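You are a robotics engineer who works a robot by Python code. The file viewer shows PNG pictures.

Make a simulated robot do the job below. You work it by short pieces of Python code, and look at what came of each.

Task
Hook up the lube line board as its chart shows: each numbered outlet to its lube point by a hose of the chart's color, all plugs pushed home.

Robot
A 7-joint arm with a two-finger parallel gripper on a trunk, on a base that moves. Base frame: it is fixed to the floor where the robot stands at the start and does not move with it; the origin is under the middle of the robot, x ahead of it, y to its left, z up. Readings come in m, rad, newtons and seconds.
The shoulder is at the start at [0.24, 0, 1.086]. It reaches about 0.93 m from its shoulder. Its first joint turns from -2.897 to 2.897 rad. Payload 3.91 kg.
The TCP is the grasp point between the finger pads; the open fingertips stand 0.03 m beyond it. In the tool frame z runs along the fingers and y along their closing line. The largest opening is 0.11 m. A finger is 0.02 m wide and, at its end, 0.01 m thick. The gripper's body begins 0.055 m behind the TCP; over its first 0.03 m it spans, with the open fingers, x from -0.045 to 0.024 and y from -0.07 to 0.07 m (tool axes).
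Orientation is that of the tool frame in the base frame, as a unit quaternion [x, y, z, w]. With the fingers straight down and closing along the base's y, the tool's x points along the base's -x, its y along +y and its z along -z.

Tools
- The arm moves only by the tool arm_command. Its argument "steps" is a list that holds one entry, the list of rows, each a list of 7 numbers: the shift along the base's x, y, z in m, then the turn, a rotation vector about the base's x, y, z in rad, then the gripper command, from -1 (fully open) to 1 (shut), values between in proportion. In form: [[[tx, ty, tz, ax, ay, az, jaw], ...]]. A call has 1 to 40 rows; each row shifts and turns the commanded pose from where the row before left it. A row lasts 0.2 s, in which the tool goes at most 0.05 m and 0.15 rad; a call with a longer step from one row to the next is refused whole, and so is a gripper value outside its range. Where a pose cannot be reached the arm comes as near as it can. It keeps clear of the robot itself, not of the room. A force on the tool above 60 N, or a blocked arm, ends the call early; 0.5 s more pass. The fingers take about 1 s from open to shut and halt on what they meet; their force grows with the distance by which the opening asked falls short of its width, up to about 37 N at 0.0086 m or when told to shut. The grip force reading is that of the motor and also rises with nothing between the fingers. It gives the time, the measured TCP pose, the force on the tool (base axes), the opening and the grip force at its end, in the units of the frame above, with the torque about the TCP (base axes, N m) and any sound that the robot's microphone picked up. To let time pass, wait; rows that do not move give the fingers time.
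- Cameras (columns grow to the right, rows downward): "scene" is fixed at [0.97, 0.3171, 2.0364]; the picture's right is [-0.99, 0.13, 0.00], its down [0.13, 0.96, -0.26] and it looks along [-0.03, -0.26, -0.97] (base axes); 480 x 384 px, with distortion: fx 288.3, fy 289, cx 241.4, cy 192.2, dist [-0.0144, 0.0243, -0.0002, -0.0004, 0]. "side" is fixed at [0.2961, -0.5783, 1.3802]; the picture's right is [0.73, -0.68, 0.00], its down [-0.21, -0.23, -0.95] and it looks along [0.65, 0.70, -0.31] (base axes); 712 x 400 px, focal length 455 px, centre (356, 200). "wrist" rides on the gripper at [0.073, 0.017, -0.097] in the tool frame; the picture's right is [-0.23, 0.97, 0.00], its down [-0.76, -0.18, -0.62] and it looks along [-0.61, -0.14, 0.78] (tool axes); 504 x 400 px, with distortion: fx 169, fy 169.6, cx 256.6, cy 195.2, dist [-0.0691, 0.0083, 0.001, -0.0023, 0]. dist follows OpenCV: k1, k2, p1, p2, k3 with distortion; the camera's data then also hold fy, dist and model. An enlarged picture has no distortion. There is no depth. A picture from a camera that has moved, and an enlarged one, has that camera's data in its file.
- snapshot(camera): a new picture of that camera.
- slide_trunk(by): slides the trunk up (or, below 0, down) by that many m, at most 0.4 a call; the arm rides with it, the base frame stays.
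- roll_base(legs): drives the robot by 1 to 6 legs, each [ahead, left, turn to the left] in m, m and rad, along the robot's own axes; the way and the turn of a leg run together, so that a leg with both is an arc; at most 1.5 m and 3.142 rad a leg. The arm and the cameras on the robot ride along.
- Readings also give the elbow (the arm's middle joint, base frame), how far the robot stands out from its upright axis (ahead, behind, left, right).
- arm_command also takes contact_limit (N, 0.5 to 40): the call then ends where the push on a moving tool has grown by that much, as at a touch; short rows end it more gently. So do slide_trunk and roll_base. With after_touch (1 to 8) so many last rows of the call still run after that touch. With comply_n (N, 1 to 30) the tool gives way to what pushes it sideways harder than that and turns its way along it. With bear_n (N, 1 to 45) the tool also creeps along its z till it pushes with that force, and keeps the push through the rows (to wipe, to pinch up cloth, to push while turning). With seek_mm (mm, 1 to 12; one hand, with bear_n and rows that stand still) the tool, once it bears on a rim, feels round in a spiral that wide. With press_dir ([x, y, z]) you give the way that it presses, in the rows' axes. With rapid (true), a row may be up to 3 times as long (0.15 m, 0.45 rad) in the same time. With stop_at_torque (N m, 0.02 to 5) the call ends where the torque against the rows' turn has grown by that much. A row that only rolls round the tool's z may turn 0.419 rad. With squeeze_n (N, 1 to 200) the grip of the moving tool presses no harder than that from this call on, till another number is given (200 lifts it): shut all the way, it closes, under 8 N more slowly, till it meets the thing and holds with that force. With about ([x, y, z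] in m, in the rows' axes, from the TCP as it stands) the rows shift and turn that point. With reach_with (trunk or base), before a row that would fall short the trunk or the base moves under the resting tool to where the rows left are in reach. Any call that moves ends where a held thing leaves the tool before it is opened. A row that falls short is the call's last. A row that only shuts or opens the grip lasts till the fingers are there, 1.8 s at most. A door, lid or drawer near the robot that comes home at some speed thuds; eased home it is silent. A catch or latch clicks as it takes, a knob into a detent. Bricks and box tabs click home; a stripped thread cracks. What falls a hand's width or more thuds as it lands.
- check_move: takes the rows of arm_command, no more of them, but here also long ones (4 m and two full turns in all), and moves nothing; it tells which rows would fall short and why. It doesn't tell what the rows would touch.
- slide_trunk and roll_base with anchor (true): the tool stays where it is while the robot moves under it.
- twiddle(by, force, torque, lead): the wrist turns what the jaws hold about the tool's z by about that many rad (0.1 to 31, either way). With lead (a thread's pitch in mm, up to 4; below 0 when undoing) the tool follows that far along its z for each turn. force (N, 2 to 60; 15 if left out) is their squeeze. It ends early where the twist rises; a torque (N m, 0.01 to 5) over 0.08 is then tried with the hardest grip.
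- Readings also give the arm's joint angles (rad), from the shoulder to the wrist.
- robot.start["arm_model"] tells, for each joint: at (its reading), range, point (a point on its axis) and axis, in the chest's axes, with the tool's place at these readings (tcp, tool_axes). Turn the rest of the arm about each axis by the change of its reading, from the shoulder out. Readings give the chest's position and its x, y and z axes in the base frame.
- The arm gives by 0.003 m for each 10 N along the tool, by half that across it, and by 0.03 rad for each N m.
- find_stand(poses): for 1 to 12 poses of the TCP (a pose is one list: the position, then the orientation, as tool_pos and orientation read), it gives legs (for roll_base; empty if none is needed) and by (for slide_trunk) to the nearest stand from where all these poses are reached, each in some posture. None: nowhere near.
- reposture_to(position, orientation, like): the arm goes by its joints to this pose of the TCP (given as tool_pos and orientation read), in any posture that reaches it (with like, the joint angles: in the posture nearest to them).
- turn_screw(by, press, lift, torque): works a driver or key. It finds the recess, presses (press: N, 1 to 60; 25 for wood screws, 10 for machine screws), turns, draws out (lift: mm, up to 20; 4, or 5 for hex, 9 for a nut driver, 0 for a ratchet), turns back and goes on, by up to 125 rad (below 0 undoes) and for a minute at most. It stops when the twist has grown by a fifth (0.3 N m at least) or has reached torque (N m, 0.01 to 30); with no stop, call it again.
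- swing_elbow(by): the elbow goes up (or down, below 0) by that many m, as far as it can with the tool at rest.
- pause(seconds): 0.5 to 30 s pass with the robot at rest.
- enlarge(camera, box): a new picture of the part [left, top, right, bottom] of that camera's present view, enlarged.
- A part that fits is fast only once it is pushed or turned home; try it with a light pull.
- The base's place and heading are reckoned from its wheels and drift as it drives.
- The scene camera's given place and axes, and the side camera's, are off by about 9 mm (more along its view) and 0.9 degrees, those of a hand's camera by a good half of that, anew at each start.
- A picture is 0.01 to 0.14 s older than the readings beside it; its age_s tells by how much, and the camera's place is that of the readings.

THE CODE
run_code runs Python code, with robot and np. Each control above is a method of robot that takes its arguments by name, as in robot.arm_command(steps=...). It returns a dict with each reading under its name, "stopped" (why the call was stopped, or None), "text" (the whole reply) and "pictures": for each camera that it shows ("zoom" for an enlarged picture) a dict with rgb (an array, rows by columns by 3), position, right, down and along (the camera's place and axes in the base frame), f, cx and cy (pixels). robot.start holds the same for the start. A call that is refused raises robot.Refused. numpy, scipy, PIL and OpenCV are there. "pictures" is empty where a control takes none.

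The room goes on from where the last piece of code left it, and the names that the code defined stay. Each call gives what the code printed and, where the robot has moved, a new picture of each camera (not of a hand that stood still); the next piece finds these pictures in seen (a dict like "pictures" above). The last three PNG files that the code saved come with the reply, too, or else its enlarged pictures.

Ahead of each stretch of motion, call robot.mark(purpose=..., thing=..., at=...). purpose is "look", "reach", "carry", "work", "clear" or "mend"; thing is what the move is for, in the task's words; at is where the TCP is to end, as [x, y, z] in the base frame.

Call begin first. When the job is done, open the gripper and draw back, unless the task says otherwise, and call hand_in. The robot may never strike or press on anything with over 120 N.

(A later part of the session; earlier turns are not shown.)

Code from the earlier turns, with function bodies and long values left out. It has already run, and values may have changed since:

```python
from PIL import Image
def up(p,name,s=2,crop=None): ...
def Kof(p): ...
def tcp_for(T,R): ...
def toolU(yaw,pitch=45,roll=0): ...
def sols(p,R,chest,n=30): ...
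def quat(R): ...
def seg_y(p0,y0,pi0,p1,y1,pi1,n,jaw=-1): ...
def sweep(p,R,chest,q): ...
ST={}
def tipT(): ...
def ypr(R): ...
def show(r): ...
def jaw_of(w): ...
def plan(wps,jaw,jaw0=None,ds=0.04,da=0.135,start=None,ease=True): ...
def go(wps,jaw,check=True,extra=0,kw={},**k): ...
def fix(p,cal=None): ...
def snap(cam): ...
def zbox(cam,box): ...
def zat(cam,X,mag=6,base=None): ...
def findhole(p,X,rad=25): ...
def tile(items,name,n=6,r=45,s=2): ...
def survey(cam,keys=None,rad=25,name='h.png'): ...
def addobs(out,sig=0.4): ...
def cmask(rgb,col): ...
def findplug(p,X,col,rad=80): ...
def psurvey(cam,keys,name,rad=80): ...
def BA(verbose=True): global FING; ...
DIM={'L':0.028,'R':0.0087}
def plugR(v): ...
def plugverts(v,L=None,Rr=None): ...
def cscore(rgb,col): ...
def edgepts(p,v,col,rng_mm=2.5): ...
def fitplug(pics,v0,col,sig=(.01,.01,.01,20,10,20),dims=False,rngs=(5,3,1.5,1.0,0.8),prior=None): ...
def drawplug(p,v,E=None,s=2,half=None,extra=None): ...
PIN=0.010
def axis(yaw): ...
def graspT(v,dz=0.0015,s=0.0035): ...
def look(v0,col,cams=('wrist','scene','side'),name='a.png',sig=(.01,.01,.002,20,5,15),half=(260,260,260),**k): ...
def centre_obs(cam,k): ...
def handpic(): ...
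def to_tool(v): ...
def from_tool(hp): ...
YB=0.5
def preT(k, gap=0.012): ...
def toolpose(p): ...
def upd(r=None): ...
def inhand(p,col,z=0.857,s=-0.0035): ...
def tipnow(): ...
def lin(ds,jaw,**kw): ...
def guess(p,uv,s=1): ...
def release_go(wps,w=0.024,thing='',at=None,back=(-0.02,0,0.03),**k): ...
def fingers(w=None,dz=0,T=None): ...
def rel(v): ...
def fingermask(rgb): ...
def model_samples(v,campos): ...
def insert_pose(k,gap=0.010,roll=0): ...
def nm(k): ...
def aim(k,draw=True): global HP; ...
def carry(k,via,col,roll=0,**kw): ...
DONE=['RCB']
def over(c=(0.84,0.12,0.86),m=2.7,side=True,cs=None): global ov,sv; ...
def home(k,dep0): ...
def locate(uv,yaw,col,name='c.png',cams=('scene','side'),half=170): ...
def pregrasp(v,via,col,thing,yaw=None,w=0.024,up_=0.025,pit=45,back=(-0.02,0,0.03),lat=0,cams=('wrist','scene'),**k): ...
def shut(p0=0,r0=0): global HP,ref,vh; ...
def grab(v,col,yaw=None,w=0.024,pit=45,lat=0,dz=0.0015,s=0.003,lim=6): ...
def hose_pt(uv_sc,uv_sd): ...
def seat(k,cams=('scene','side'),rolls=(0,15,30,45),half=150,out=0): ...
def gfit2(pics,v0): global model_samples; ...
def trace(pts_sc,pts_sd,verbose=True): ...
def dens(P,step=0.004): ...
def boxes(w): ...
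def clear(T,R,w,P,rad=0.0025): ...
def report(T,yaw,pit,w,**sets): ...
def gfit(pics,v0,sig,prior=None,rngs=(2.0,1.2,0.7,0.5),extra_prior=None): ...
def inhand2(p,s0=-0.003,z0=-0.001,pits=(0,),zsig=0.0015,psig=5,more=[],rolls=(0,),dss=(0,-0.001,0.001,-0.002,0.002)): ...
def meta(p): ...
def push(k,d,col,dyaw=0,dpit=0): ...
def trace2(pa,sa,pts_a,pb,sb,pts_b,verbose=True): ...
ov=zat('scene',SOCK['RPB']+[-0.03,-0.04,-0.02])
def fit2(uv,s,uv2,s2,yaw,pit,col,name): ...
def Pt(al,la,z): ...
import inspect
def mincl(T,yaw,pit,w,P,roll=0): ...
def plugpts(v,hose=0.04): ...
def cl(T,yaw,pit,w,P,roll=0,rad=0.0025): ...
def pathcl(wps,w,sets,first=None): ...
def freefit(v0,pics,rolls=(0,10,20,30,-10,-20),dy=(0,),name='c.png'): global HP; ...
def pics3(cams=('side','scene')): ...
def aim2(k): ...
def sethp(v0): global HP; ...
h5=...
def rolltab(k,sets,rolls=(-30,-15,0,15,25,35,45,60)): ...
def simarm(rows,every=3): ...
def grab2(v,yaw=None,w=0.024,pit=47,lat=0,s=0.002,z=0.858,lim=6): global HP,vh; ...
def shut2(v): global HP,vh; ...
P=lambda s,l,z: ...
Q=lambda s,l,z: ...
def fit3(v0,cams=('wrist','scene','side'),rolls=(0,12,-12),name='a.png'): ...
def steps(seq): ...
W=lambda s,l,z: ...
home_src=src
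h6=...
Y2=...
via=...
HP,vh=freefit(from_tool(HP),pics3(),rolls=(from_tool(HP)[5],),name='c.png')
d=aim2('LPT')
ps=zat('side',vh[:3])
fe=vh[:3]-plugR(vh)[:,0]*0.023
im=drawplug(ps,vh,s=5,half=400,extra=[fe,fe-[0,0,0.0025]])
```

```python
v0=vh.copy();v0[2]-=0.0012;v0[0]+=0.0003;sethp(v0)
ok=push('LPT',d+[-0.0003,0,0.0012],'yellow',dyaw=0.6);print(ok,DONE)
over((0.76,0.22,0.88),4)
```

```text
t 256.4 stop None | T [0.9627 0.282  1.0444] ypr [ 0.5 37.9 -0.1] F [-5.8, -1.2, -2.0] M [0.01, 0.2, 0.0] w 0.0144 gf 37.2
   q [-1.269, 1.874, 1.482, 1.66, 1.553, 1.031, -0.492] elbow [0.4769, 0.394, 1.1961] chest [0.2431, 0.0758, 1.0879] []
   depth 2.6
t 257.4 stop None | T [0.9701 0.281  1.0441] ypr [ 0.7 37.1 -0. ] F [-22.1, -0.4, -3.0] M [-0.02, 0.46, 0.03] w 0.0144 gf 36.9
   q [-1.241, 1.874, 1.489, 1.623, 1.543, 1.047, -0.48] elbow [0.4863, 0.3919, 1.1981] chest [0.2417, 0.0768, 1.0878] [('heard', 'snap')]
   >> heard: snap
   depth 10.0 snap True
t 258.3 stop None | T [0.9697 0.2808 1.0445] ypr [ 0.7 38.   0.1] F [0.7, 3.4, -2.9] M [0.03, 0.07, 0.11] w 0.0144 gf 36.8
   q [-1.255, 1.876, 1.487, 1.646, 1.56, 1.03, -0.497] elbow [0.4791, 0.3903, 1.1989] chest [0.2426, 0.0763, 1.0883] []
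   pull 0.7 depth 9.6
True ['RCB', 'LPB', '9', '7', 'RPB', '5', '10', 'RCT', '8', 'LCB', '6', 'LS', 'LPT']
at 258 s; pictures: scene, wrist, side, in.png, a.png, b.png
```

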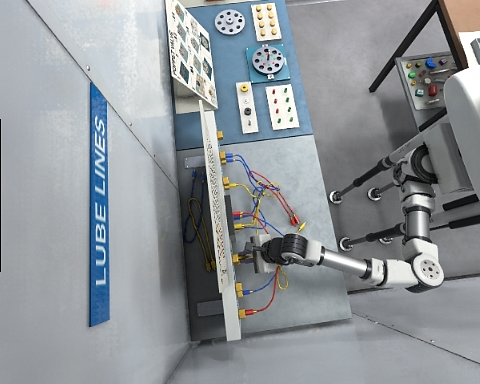

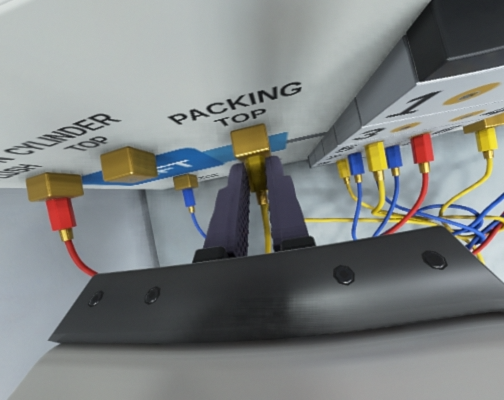

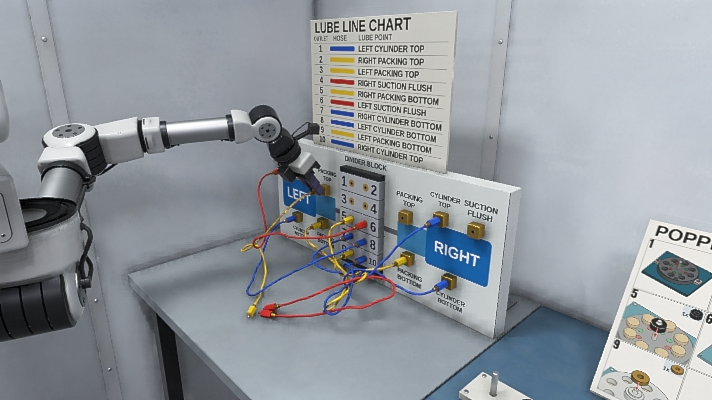

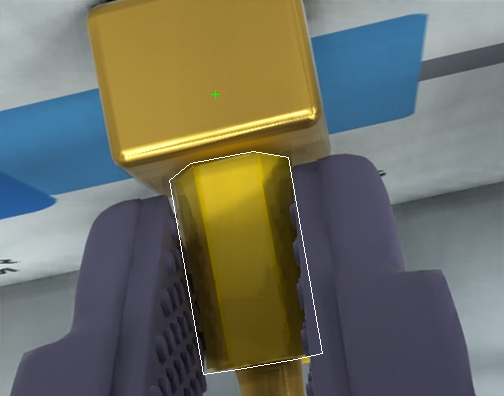

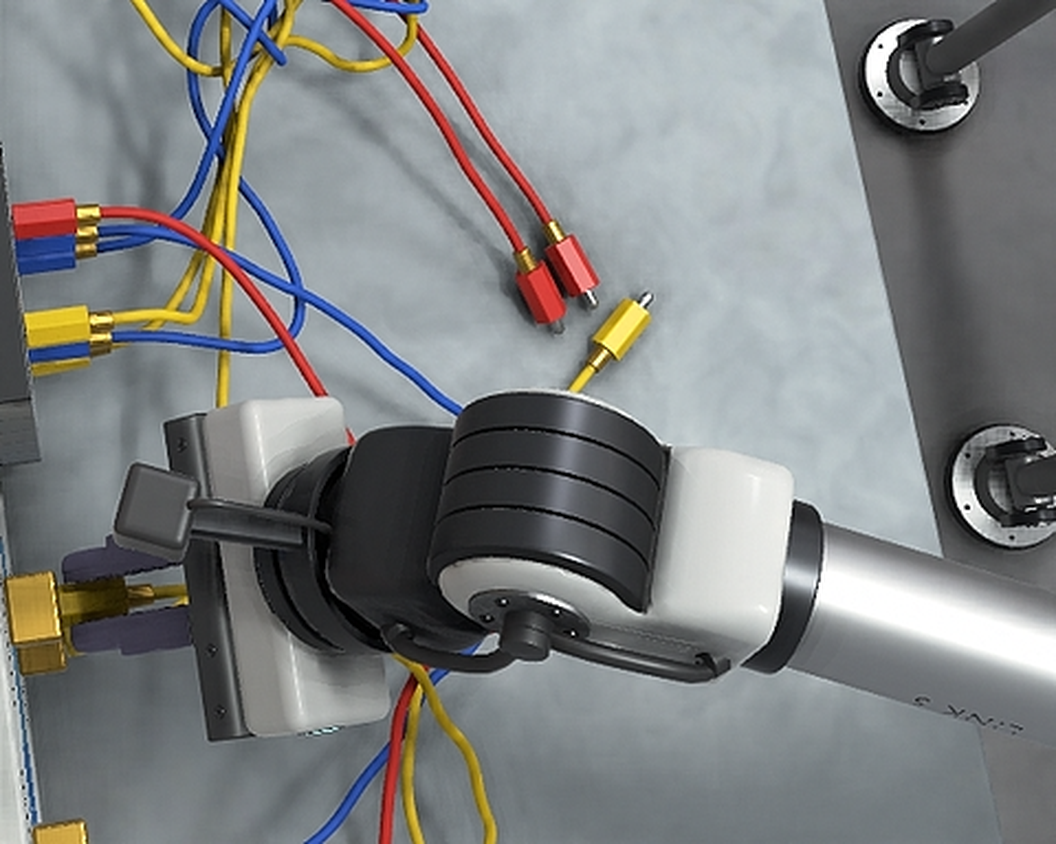

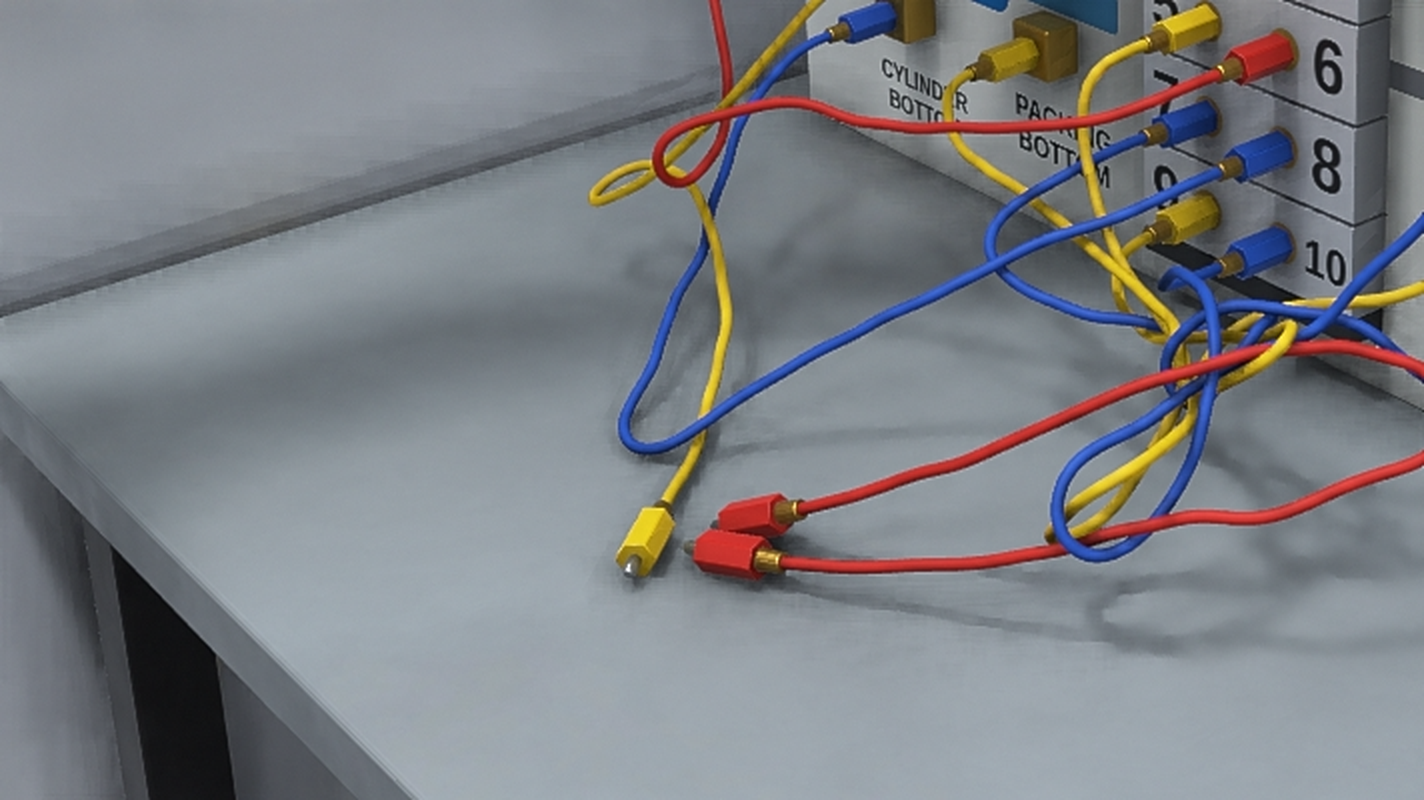

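```python
exec(home_src.replace("back=0.0052+","back=0.0057+"))
Y1=locate((621,327),-137,'y',name='a.png')
R1=fit3(np.r_[guess(ov,(540,293),2.2)[:2],0.861,108,-22,0],cams=('scene','side'),rolls=(0,15,-15,30),name='b.png')
R2=fit3(np.r_[guess(ov,(572,265),2.2)[:2],0.859,110,-10,0],cams=('scene','side'),rolls=(0,15,-15,30),name='c.png')
PR=np.vstack([plugpts(R1),plugpts(R2)])
h6=dens([(0.98,0.123,1.0),(0.934,0.124,0.997),(0.904,0.137,0.988),(0.877,0.164,0.982),(0.856,0.205,0.975),(0.833,0.254,0.975),(0.805,0.279,0.974),(0.778,0.295,0.956),(0.79,0.298,0.93),(0.815,0.315,0.95),(0.844,0.375,1.007),(0.87,0.41,1.035),(0.91,0.445,1.06),(0.977,0.451,1.065)])
h3=dens([(0.978,0.281,1.045),(0.94,0.281,1.043),(0.90,0.285,1.025),(0.85,0.30,0.99),(0.82,0.33,0.95)])
h8=dens([(0.98,0.123,0.956),(0.944,0.123,0.955),(0.91,0.127,0.952),(0.87,0.15,0.94),(0.82,0.18,0.91),(0.775,0.215,0.88),(0.755,0.24,0.868)])
for pit in(30,34,38,42):
  for dy in(0,8):
    yaw=Y1[3]+dy;T=np.r_[Y1[:2],0.8578]+axis(yaw)*0.002-axis(yaw+90)*0.002
    wc=T-toolU(yaw,pit)[:,2]*0.235
    print(pit,dy,[(round(1000*float(c[0])),c[1]) for c in(cl(T,yaw,pit,0.023,h6),cl(T,yaw,pit,0.023,h3),cl(T,yaw,pit,0.023,h8),cl(T,yaw,pit,0.023,PR,rad=0))],wc.round(3),np.linalg.norm(np.vstack([h6,h3])-wc,axis=1).min().round(3))
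```

```text
plug [   0.7052    0.1812    0.8567 -136.3409    1.7561    0.0612] sd [0.0001 0.0002 0.0001 0.4327 0.7337 0.7534] rms 0.45 [62, 52]
fit [  0.7405   0.1596   0.8619 110.5641 -24.2312  -0.7256] rel [-230.7 -118.3 -182.6] 0.53 162
fit [  0.7235   0.1489   0.8583 111.3143  -7.1652   0.9446] rel [-247.8 -128.8 -186.3] 0.33 197
30 0 [(20, 'wrist'), (53, 'wrist'), (26, 'housing'), (-1, 'tipL')] [0.787 0.262 1.061] 0.091
30 8 [(18, 'wrist'), (50, 'wrist'), (26, 'housing'), (0, 'tipL')] [0.775 0.273 1.061] 0.093
34 0 [(8, 'wrist'), (38, 'wrist'), (20, 'housing'), (-1, 'tipL')] [0.797 0.272 1.053] 0.079
34 8 [(6, 'wrist'), (35, 'wrist'), (21, 'housing'), (0, 'tipL')] [0.784 0.284 1.053] 0.082
38 0 [(-4, 'wrist'), (22, 'wrist'), (14, 'housing'), (-2, 'tipL')] [0.807 0.281 1.043] 0.069
38 8 [(-6, 'wrist'), (20, 'wrist'), (16, 'housing'), (0, 'tipL')] [0.792 0.294 1.043] 0.072
42 0 [(-17, 'wrist'), (5, 'wrist'), (8, 'housing'), (-2, 'tipL')] [0.816 0.29  1.032] 0.055
42 8 [(-18, 'wrist'), (4, 'wrist'), (12, 'housing'), (0, 'tipL')] [0.8   0.304 1.032] 0.064
at 258 s; pictures: a.png, b.png, c.png
```

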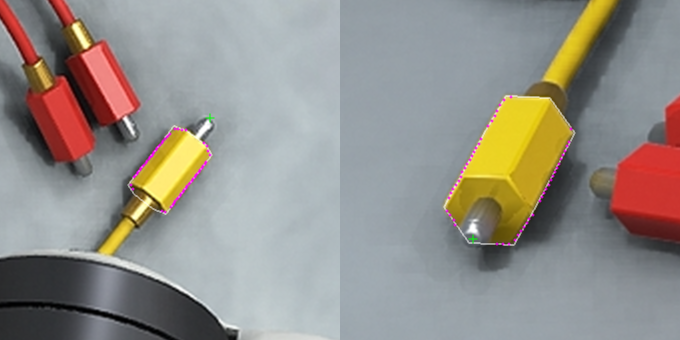

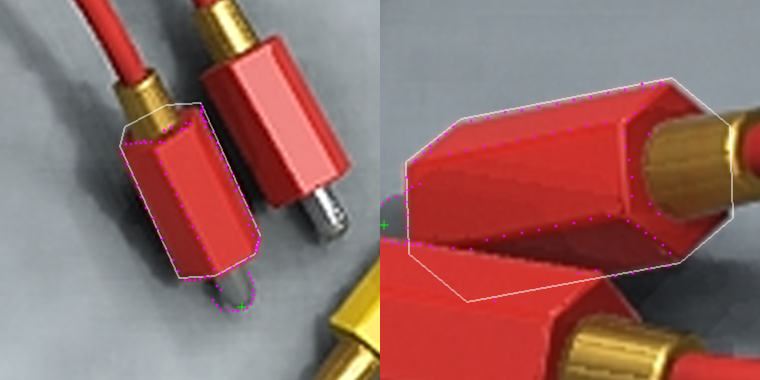

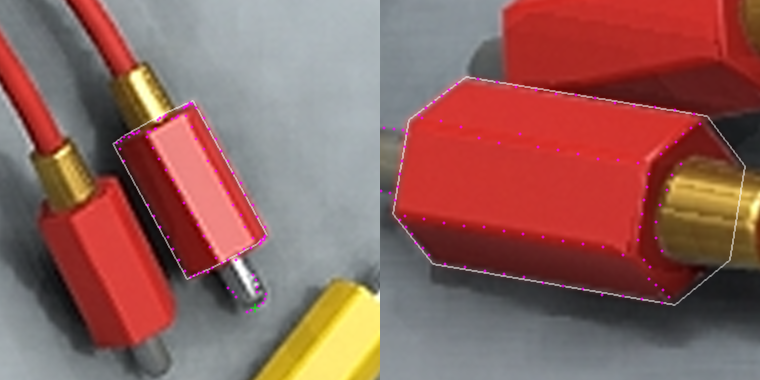

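```python
r=lin([-axis(YB)*0.0012,axis(YB)*0,axis(YB)*0],1.0)
pit=33;yaw=Y1[3]+6;T=np.r_[Y1[:2],0.8578];back=-ST['R'][:,2]*0.035
wps=[([0.87,0.255,1.095],-20,36,0),([0.76,0.205,1.06],-68,33,0),([0.712,0.185,0.96],-116,pit,0),(T+[0,0,0.028]-axis(yaw)*0.008-axis(yaw+90)*0.003,yaw,pit)]
pathcl(wps,0.024,dict(h6=h6,h3=h3,h8=h8),first=back)
r=release_go(wps,0.024,'second yellow plug of hose 3',at=tcp_for(T,toolU(yaw,pit)),back=back)
if r: Y1=fit3(Y1.copy(),cams=('wrist','side'),rolls=(0,),name='a.png');vv,im=seat('LPT');Image.fromarray(im).save('c.png');up(zbox('wrist',[186,110,326,222]),'b.png',1.5)
```

```text
t 259.0 stop None | T [0.9701 0.2815 1.0444] ypr [ 0.7 38.4  0.1] F [4.9, 2.8, -4.3] M [0.08, -0.03, 0.1] w 0.0144 gf 36.8
   q [-1.258, 1.874, 1.485, 1.649, 1.564, 1.025, -0.499] elbow [0.4804, 0.391, 1.1958] chest [0.2427, 0.0762, 1.0883] []
h6 15.1 bulge [   0.708    0.189    0.886 -130.341   33.       0.   ]
h3 9.0 tipR [ 0.97   0.282  1.044  0.741 38.364  0.127]
h8 43.1 finL [   0.708    0.189    0.886 -130.341   33.       0.   ]
opened 0.0243
t 265.8 stop None | T [0.7018 0.1903 0.8836] ypr [-130.5   33.4   -0.1] F [-1.3, -0.3, 0.3] M [0.02, 0.0, -0.06] w 0.0243 gf 0.2
   q [-1.361, 1.499, 1.532, 1.841, 1.058, 1.747, 1.737] elbow [0.4521, 0.4189, 1.0628] chest [0.2438, 0.0763, 1.0872] []
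Traceback (most recent call last):
  File "code161", line 6, in <module>
    if r: Y1=fit3(Y1.copy(),cams=('wrist','side'),rolls=(0,),name='a.png');vv,im=seat('LPT');Image.fromarray(im).save('c.png');up(zbox('wrist',[186,110,326,222]),'b.png',1.5)
             ~~~~^^^^^^^^^^^^^^^^^^^^^^^^^^^^^^^^^^^^^^^^^^^^^^^^^^^^^^^^^
  File "code132", line 5, in fit3
    v=v0.copy();v[5]=ro;res.append(gfit(pics,v,(.004,.004,.001,6,5,15),rngs=(2.5,1.5,1.0,0.7)))
                                   ~~~~^^^^^^^^^^^^^^^^^^^^^^^^^^^^^^^^^^^^^^^^^^^^^^^^^^^^^^^
  File "code63", line 15, in gfit
    S=model_samples(v,pf['position']);R=plugR(v);P=np.array([s[0] for s in S]);Tn=np.array([s[1] for s in S])
                                                   ~~~~~~~~^^^^^^^^^^^^^^^^^^^
ValueError: setting an array element with a sequence. The requested array has an inhomogeneous shape after 1 dimensions. The detected shape was (101,) + inhomogeneous part.
at 266 s; pictures: scene, wrist, side, 1436_zoom.png, 1438_zoom.png
```

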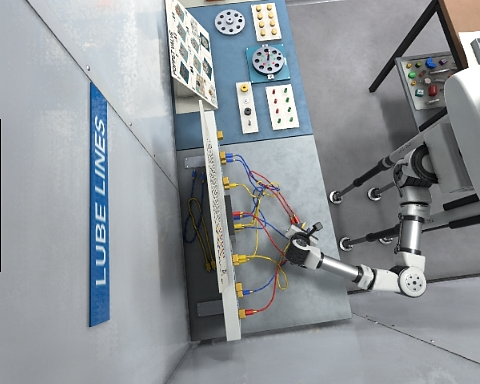

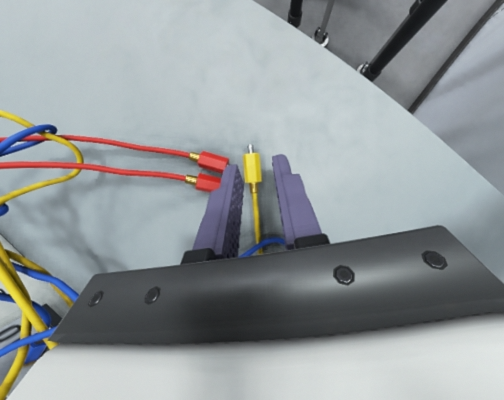

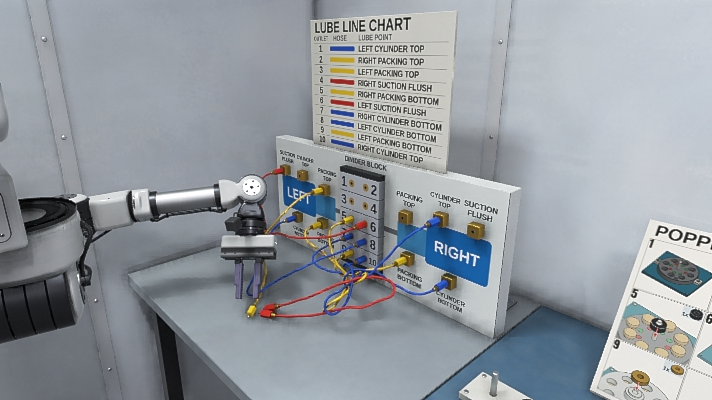

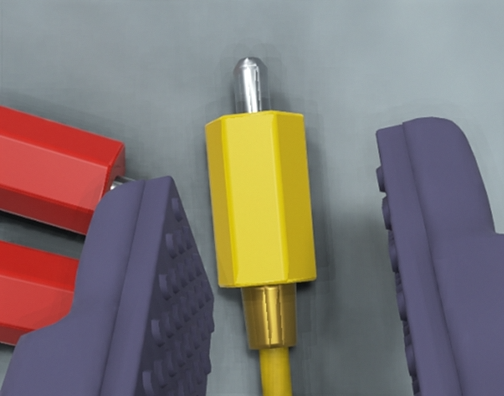

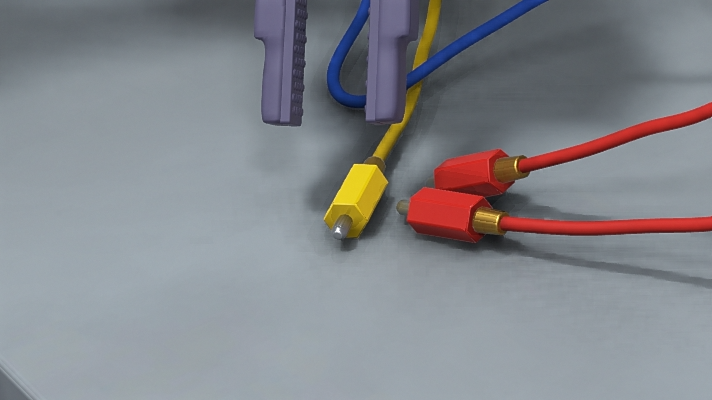

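```python
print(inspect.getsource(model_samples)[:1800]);print(DIM,PIN)
import types
for n,f in list(globals().items()):
    if isinstance(f,types.FunctionType):
        names=set(f.__code__.co_names)
        for c in f.__code__.co_consts:
            if isinstance(c,types.CodeType): names|=set(c.co_names)
        hit=names&{'PR','R1','R2','P','Q','W','T','z','ax','la','d','BL','RC','RP','Y1','Y2','A1','A2','B1','B2','YS','g','c0','yy','pit','yaw','back','seq','src','steps','hl','h5','h7'}
        if hit: print(n,hit)
```

```text
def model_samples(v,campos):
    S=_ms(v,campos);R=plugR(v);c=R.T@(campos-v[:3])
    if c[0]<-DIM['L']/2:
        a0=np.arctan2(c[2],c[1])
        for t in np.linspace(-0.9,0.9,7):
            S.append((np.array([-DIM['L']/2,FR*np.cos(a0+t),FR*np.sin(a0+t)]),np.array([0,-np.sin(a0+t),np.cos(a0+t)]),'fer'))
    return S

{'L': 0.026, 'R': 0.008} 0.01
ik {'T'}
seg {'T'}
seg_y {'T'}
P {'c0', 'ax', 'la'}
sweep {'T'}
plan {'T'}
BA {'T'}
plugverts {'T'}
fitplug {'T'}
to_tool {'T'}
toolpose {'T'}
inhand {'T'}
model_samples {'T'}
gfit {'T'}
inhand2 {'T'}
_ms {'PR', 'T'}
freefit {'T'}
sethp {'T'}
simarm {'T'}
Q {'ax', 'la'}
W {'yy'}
at 266 s; pictures: none, as the robot has not moved
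```

```python
import inspect
PR=0.00225
Y1=fit3(Y1.copy(),cams=('wrist','side'),rolls=(0,))
print(tipT(),ypr(ST['R']))
up(zbox('wrist',[156,80,356,240]),'b.png',1.5)
up(zbox('scene',[200,30,400,190]),'c.png',2)
```

```text
fit [   0.7048    0.1822    0.8558 -136.8843   -0.6332   -1.175 ] rel [  4.2   7.5 -27.9] 0.65 149
[0.7018 0.1903 0.8836] [-130.4798   33.395    -0.1074]
at 266 s; pictures: a.png, b.png, c.png
```

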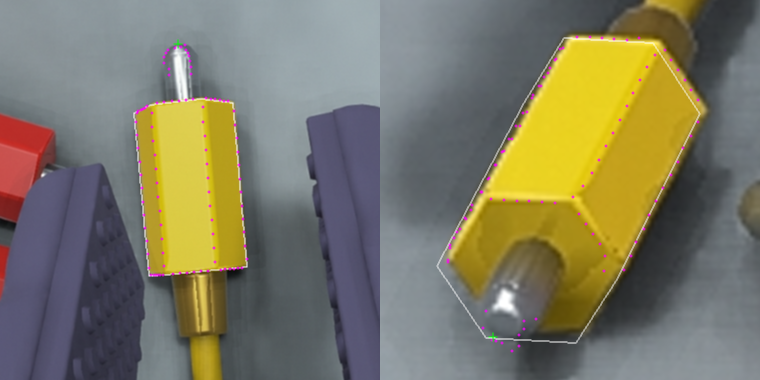

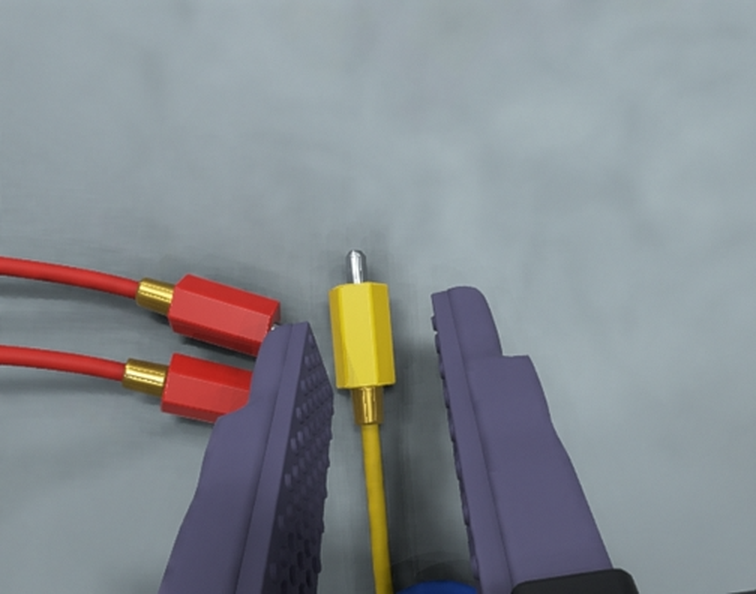

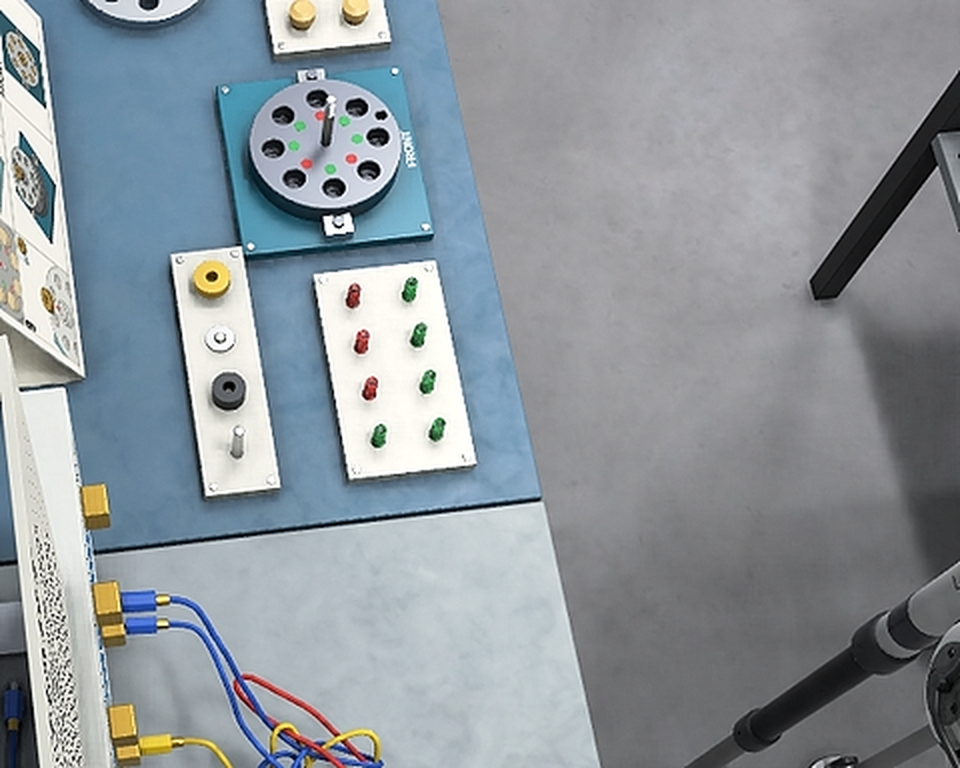

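```python
up(zbox('scene',[190,110,370,254]),'a.png',2.2)
up(zbox('side',[180,120,520,340]),'b.png',2)
R1=np.array([0.7405,0.1596,0.862,110.6,-24,0]);R2=np.array([0.7235,0.149,0.858,111,-7,0])
yaw=Y1[3]+6
for lat in(0,-0.002,-0.003,-0.004):
    T=np.r_[Y1[:2],0.858]+axis(yaw)*0.002+axis(yaw+90)*lat
    print(lat,cl(T,yaw,33,0.024,plugpts(R2),rad=0),cl(T,yaw,33,0.024,plugpts(R1),rad=0),cl(T,yaw,33,0.024,plugpts(Y1),rad=0),cl(T,yaw,33,0.024,h6))
```

```text
0 (np.float64(-0.00011353653861451325), 'tipL') (np.float64(0.004962442815370635), 'tipL') (np.float64(0.003047560563536005), 'tipL') (np.float64(0.009563260647968122), 'wrist')
-0.002 (np.float64(4.744196128193996e-05), 'tipL') (np.float64(0.006223135086096502), 'tipL') (np.float64(0.001087544764567989), 'tipL') (np.float64(0.00963620830253432), 'wrist')
-0.003 (np.float64(4.7441961281919146e-05), 'tipL') (np.float64(0.006828523429647242), 'tipL') (np.float64(0.00036099546839105437), 'tipL') (np.float64(0.009672549301052867), 'wrist')
-0.004 (np.float64(4.744196128191221e-05), 'tipL') (np.float64(0.007426416369896937), 'tipL') (np.float64(-0.0006340852950201641), 'tipL') (np.float64(0.009672549301052881), 'wrist')
at 266 s; pictures: a.png, b.png
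```

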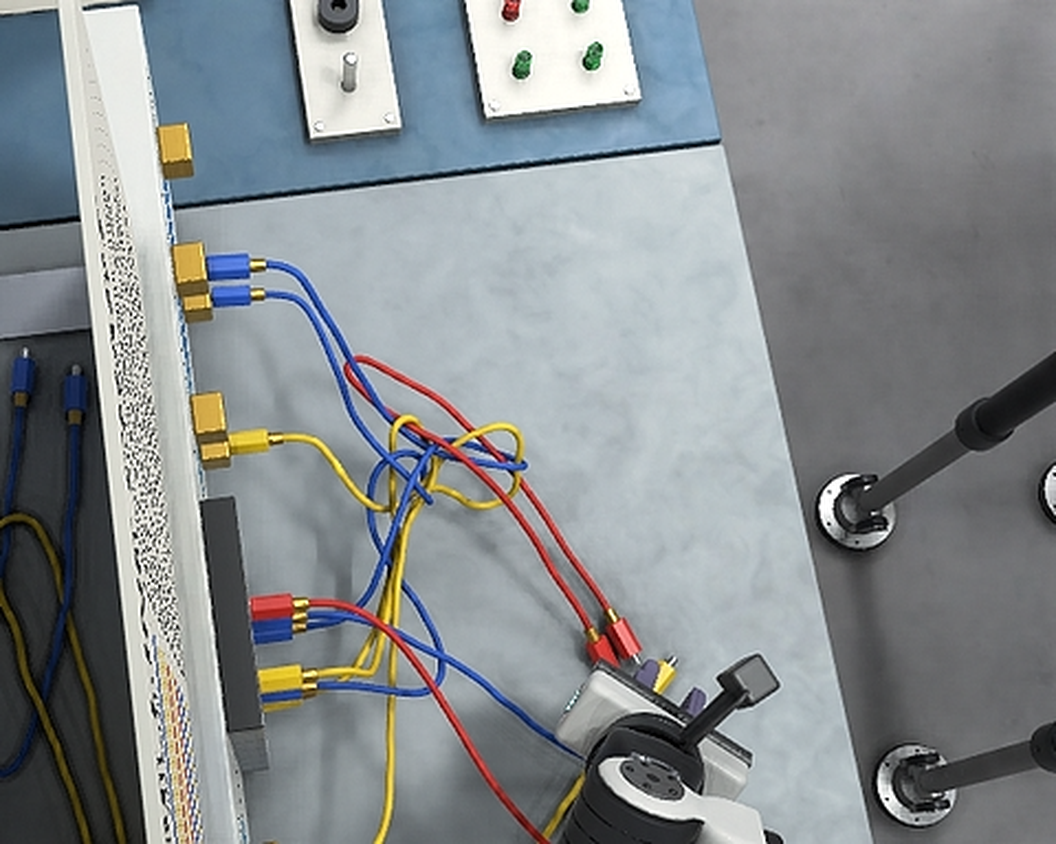

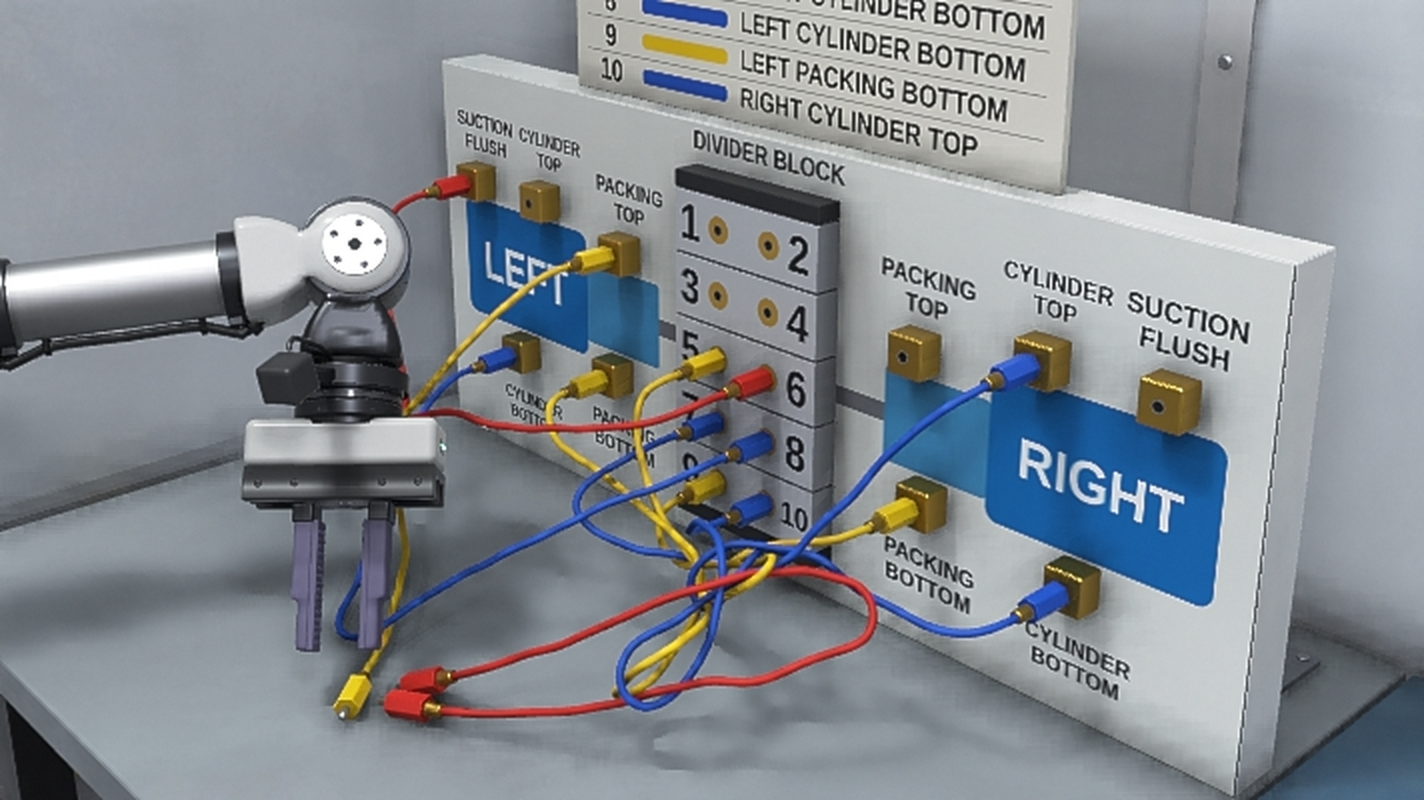

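```python
for dy in(0,6,12):
  for s in(0.002,0,-0.002,-0.004):
    yaw=Y1[3]+dy;lat=-0.001
    T=np.r_[Y1[:2],0.858]+axis(yaw)*s+axis(yaw+90)*lat
    print(dy,s,[ (round(c[0]*1000,1),c[1]) for c in (cl(T,yaw,33,0.024,plugpts(R2),rad=0),cl(T,yaw,33,0.024,plugpts(R1),rad=0),cl(T,yaw,33,0.024,plugpts(Y1),rad=0),cl(T,yaw,33,0.024,h6))])
```

```text
0 0.002 [(np.float64(-0.9), 'tipL'), (np.float64(4.8), 'tipL'), (np.float64(3.0), 'tipL'), (np.float64(10.9), 'wrist')]
0 0 [(np.float64(0.2), 'tipL'), (np.float64(4.8), 'tipL'), (np.float64(3.0), 'tipL'), (np.float64(9.2), 'wrist')]
0 -0.002 [(np.float64(1.3), 'tipL'), (np.float64(3.8), 'tipL'), (np.float64(3.0), 'tipL'), (np.float64(7.5), 'wrist')]
0 -0.004 [(np.float64(2.4), 'tipL'), (np.float64(2.3), 'tipL'), (np.float64(3.0), 'tipL'), (np.float64(5.8), 'wrist')]
6 0.002 [(np.float64(0.0), 'tipL'), (np.float64(5.7), 'tipL'), (np.float64(2.1), 'tipL'), (np.float64(9.6), 'wrist')]
6 0 [(np.float64(1.1), 'tipL'), (np.float64(4.3), 'tipL'), (np.float64(2.0), 'tipL'), (np.float64(7.9), 'wrist')]
6 -0.002 [(np.float64(2.2), 'tipL'), (np.float64(3.1), 'tipL'), (np.float64(1.7), 'tipL'), (np.float64(6.2), 'wrist')]
6 -0.004 [(np.float64(3.3), 'tipL'), (np.float64(1.6), 'tipL'), (np.float64(1.7), 'tipL'), (np.float64(4.5), 'wrist')]
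12 0.002 [(np.float64(1.0), 'tipL'), (np.float64(4.9), 'tipL'), (np.float64(1.1), 'tipL'), (np.float64(7.1), 'wrist')]
12 0 [(np.float64(2.1), 'tipL'), (np.float64(3.5), 'tipL'), (np.float64(0.7), 'tipL'), (np.float64(5.5), 'wrist')]
12 -0.002 [(np.float64(3.2), 'tipL'), (np.float64(2.5), 'tipL'), (np.float64(0.5), 'tipL'), (np.float64(3.8), 'wrist')]
12 -0.004 [(np.float64(4.2), 'tipL'), (np.float64(2.3), 'tipL'), (np.float64(0.5), 'tipL'), (np.float64(2.1), 'wrist')]
at 266 s; pictures: none, as the robot has not moved
```

```python
robot.mark(purpose='reach',thing='yellow hose plug for outlet 3',at=list(tcp_for(np.r_[Y1[:2],0.858],toolU(Y1[3]+6,33))))
ok=grab2(Y1,yaw=Y1[3]+6,w=0.024,pit=33,lat=-0.001,s=-0.0005);print(ok)
```

```text
t 267.2 stop None | T [0.707  0.1821 0.8591] ypr [-131.    32.7    0. ] F [-0.1, -0.2, 0.2] M [0.02, -0.02, 0.01] w 0.0243 gf 0.1
   q [-1.342, 1.47, 1.569, 1.84, 1.108, 1.714, 1.745] elbow [0.4565, 0.4175, 1.051] chest [0.244, 0.0763, 1.0871] []
t 268.0 stop None | T [0.7071 0.1821 0.8592] ypr [-131.    32.7    0. ] F [-1.0, -0.3, -0.2] M [0.02, 0.04, -0.03] w 0.0145 gf 37.2
   q [-1.342, 1.47, 1.569, 1.84, 1.108, 1.714, 1.745] elbow [0.4565, 0.4175, 1.051] chest [0.244, 0.0763, 1.0871] []
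fit [   0.7053    0.181     0.8564 -135.8196   -0.8793   -0.1703] rel [ 2.  -0.7 -2.8] med 0.39 198
True
at 268 s; pictures: scene, wrist, side, c.png
```

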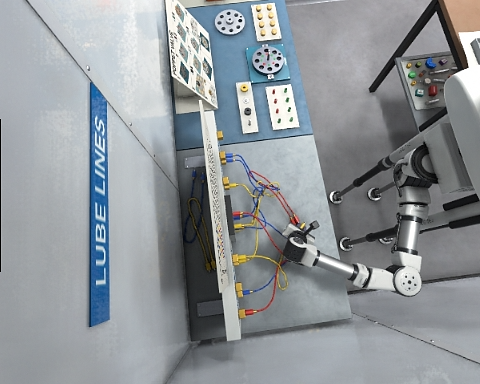

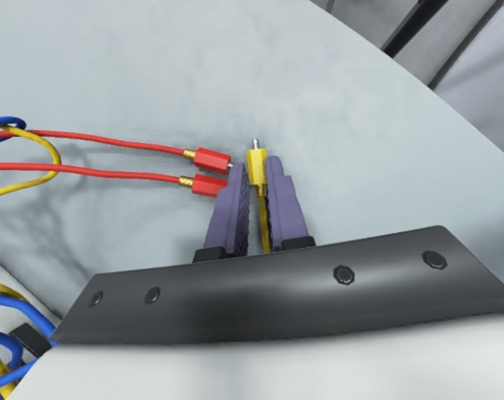

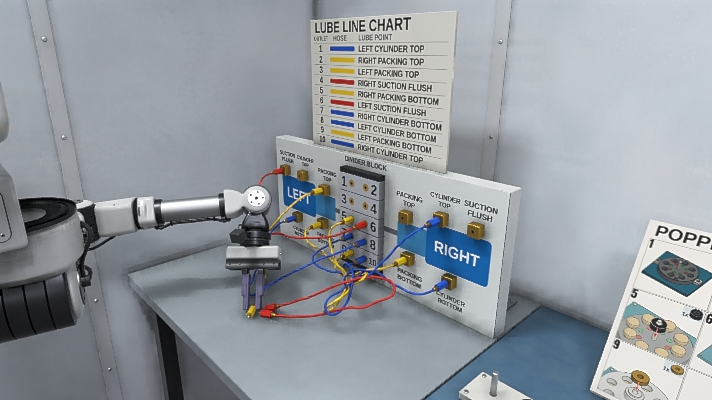

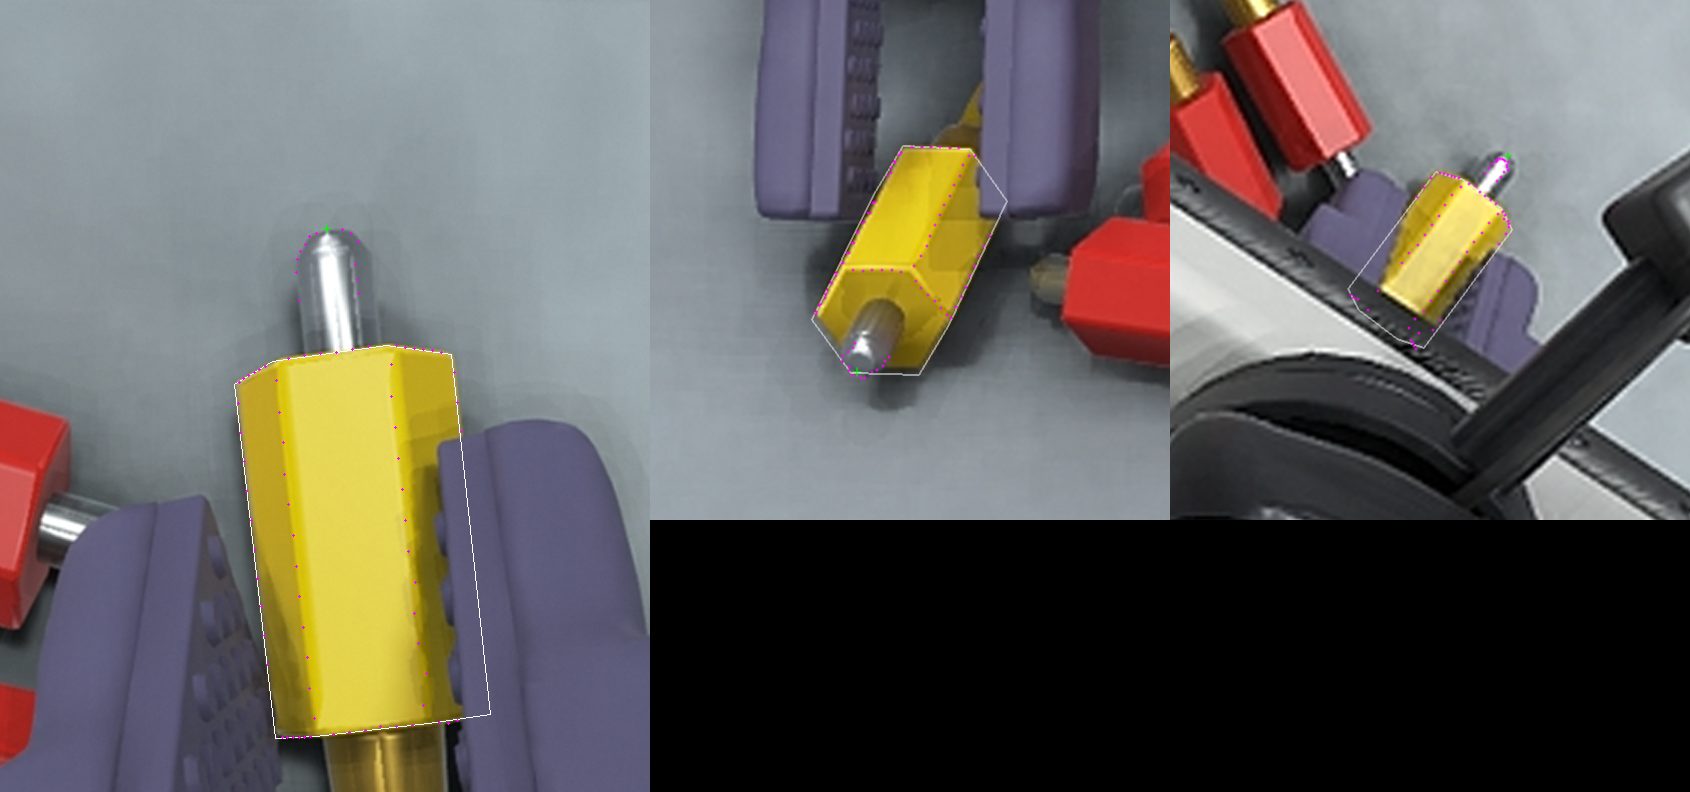

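```python
ip=insert_pose('3');print(ip)
print('h6',h6[::max(1,len(h6)//14)].round(3));print('h8',h8[::max(1,len(h8)//14)].round(3));print('h3',h3[::max(1,len(h3)//14)].round(3))
via=[(np.array([0.70,0.172,0.895]),-122,33),(np.array([0.725,0.15,0.975]),-70,33),(np.array([0.80,0.145,1.035]),-20,33),(np.array([0.90,0.165,1.048]),ip[1],ip[2])]
pathcl(via+[ip],0.0145,dict(h6=h6,h8=h8,h5=h5))
up(zbox('scene',[220,195,340,315]),'a.png',2)
```

```text
(array([0.9448, 0.1695, 1.047 ]), np.float64(5.411529067408499), np.float64(33.63782297327538), 0)
h6 [[0.98  0.123 1.   ]
 [0.936 0.124 0.997]
 [0.898 0.143 0.987]
 [0.871 0.176 0.98 ]
 [0.851 0.215 0.975]
 [0.833 0.254 0.975]
 [0.8   0.282 0.97 ]
 [0.784 0.297 0.943]
 [0.811 0.312 0.947]
 [0.828 0.341 0.975]
 [0.842 0.371 1.003]
 [0.863 0.401 1.028]
 [0.891 0.428 1.048]
 [0.925 0.446 1.061]
 [0.969 0.45  1.064]]
h8 [[0.98  0.123 0.956]
 [0.96  0.123 0.955]
 [0.94  0.123 0.955]
 [0.92  0.126 0.953]
 [0.902 0.132 0.95 ]
 [0.885 0.141 0.945]
 [0.869 0.151 0.939]
 [0.853 0.16  0.93 ]
 [0.838 0.169 0.921]
 [0.823 0.178 0.912]
 [0.809 0.189 0.902]
 [0.795 0.2   0.893]
 [0.781 0.211 0.884]
 [0.768 0.224 0.876]
 [0.756 0.238 0.869]]
h3 [[0.978 0.281 1.045]
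 [0.966 0.281 1.044]
 [0.954 0.281 1.044]
 [0.942 0.281 1.043]
 [0.931 0.282 1.039]
 [0.92  0.283 1.034]
 [0.909 0.284 1.029]
 [0.898 0.285 1.024]
 [0.889 0.288 1.017]
 [0.879 0.291 1.011]
 [0.87  0.294 1.004]
 [0.86  0.297 0.997]
 [0.851 0.3   0.991]
 [0.844 0.306 0.982]
 [0.838 0.312 0.974]
 [0.832 0.318 0.966]
 [0.826 0.324 0.958]]
h6 8.2 wrist [   0.707    0.182    0.859 -131.004   32.715    0.007]
h8 20.6 housing [   0.707    0.182    0.859 -131.004   32.715    0.007]
h5 41.1 tipR [ 0.945  0.17   1.047  5.412 33.638  0.   ]
at 268 s; pictures: a.png
```

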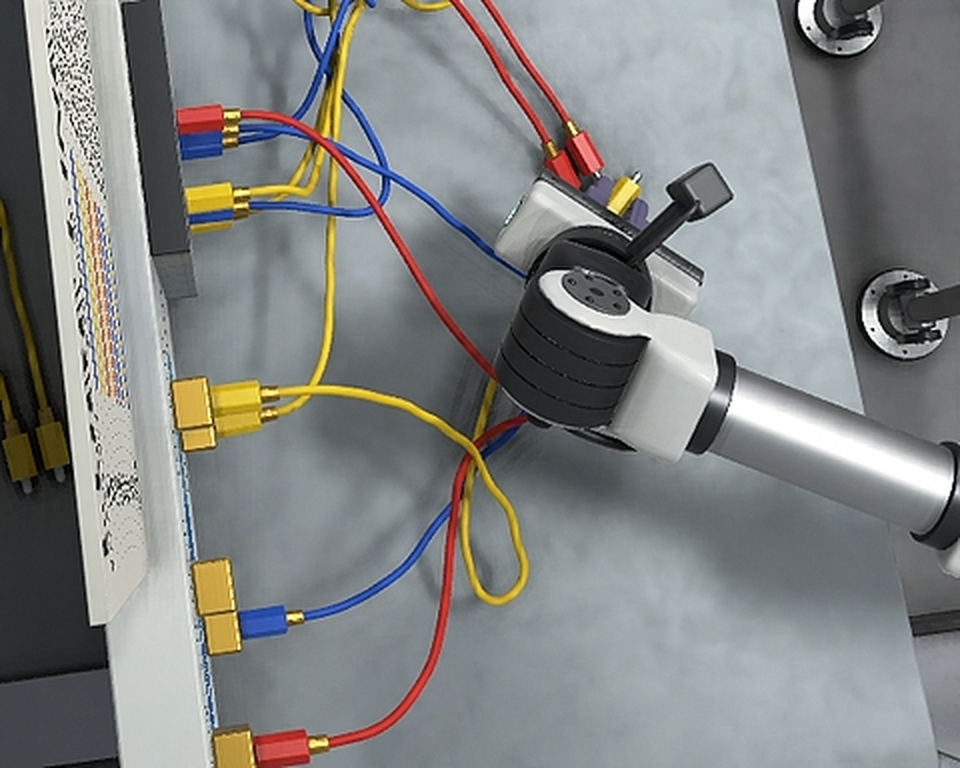

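```python
d=carry('3',via,'yellow')
HP,vh=freefit(from_tool(HP),pics3(),rolls=(from_tool(HP)[5],),dy=(0,5));d=aim2('3')
```

```text
t 273.3 stop None | T [0.9461 0.1715 1.0485] ypr [ 5.5 33.6  0.1] F [-0.3, -0.2, 0.0] M [-0.02, 0.0, 0.01] w 0.0144 gf 37.0
   q [-1.114, 1.874, 1.405, 1.792, 1.672, 1.262, -0.86] elbow [0.5254, 0.3695, 1.202] chest [0.244, 0.0763, 1.0876] []
hole not found
hole-tip mm [ 8.7 -1.9 -1.5] by map [ 8.7 -1.9 -1.5] plug ypr [ 0.6 -0.   0. ]
fit [ 0.9479  0.1709  1.0453 -0.1061  0.3341  2.0488] rel [ 1.7 -0.7 -3.2] med 0.62 143
hole-tip: wrist [10.3 -0.6 -0.7] map [ 9.  -1.5 -1.2]
at 274 s; pictures: scene, wrist, side, aim.png, c.png
```

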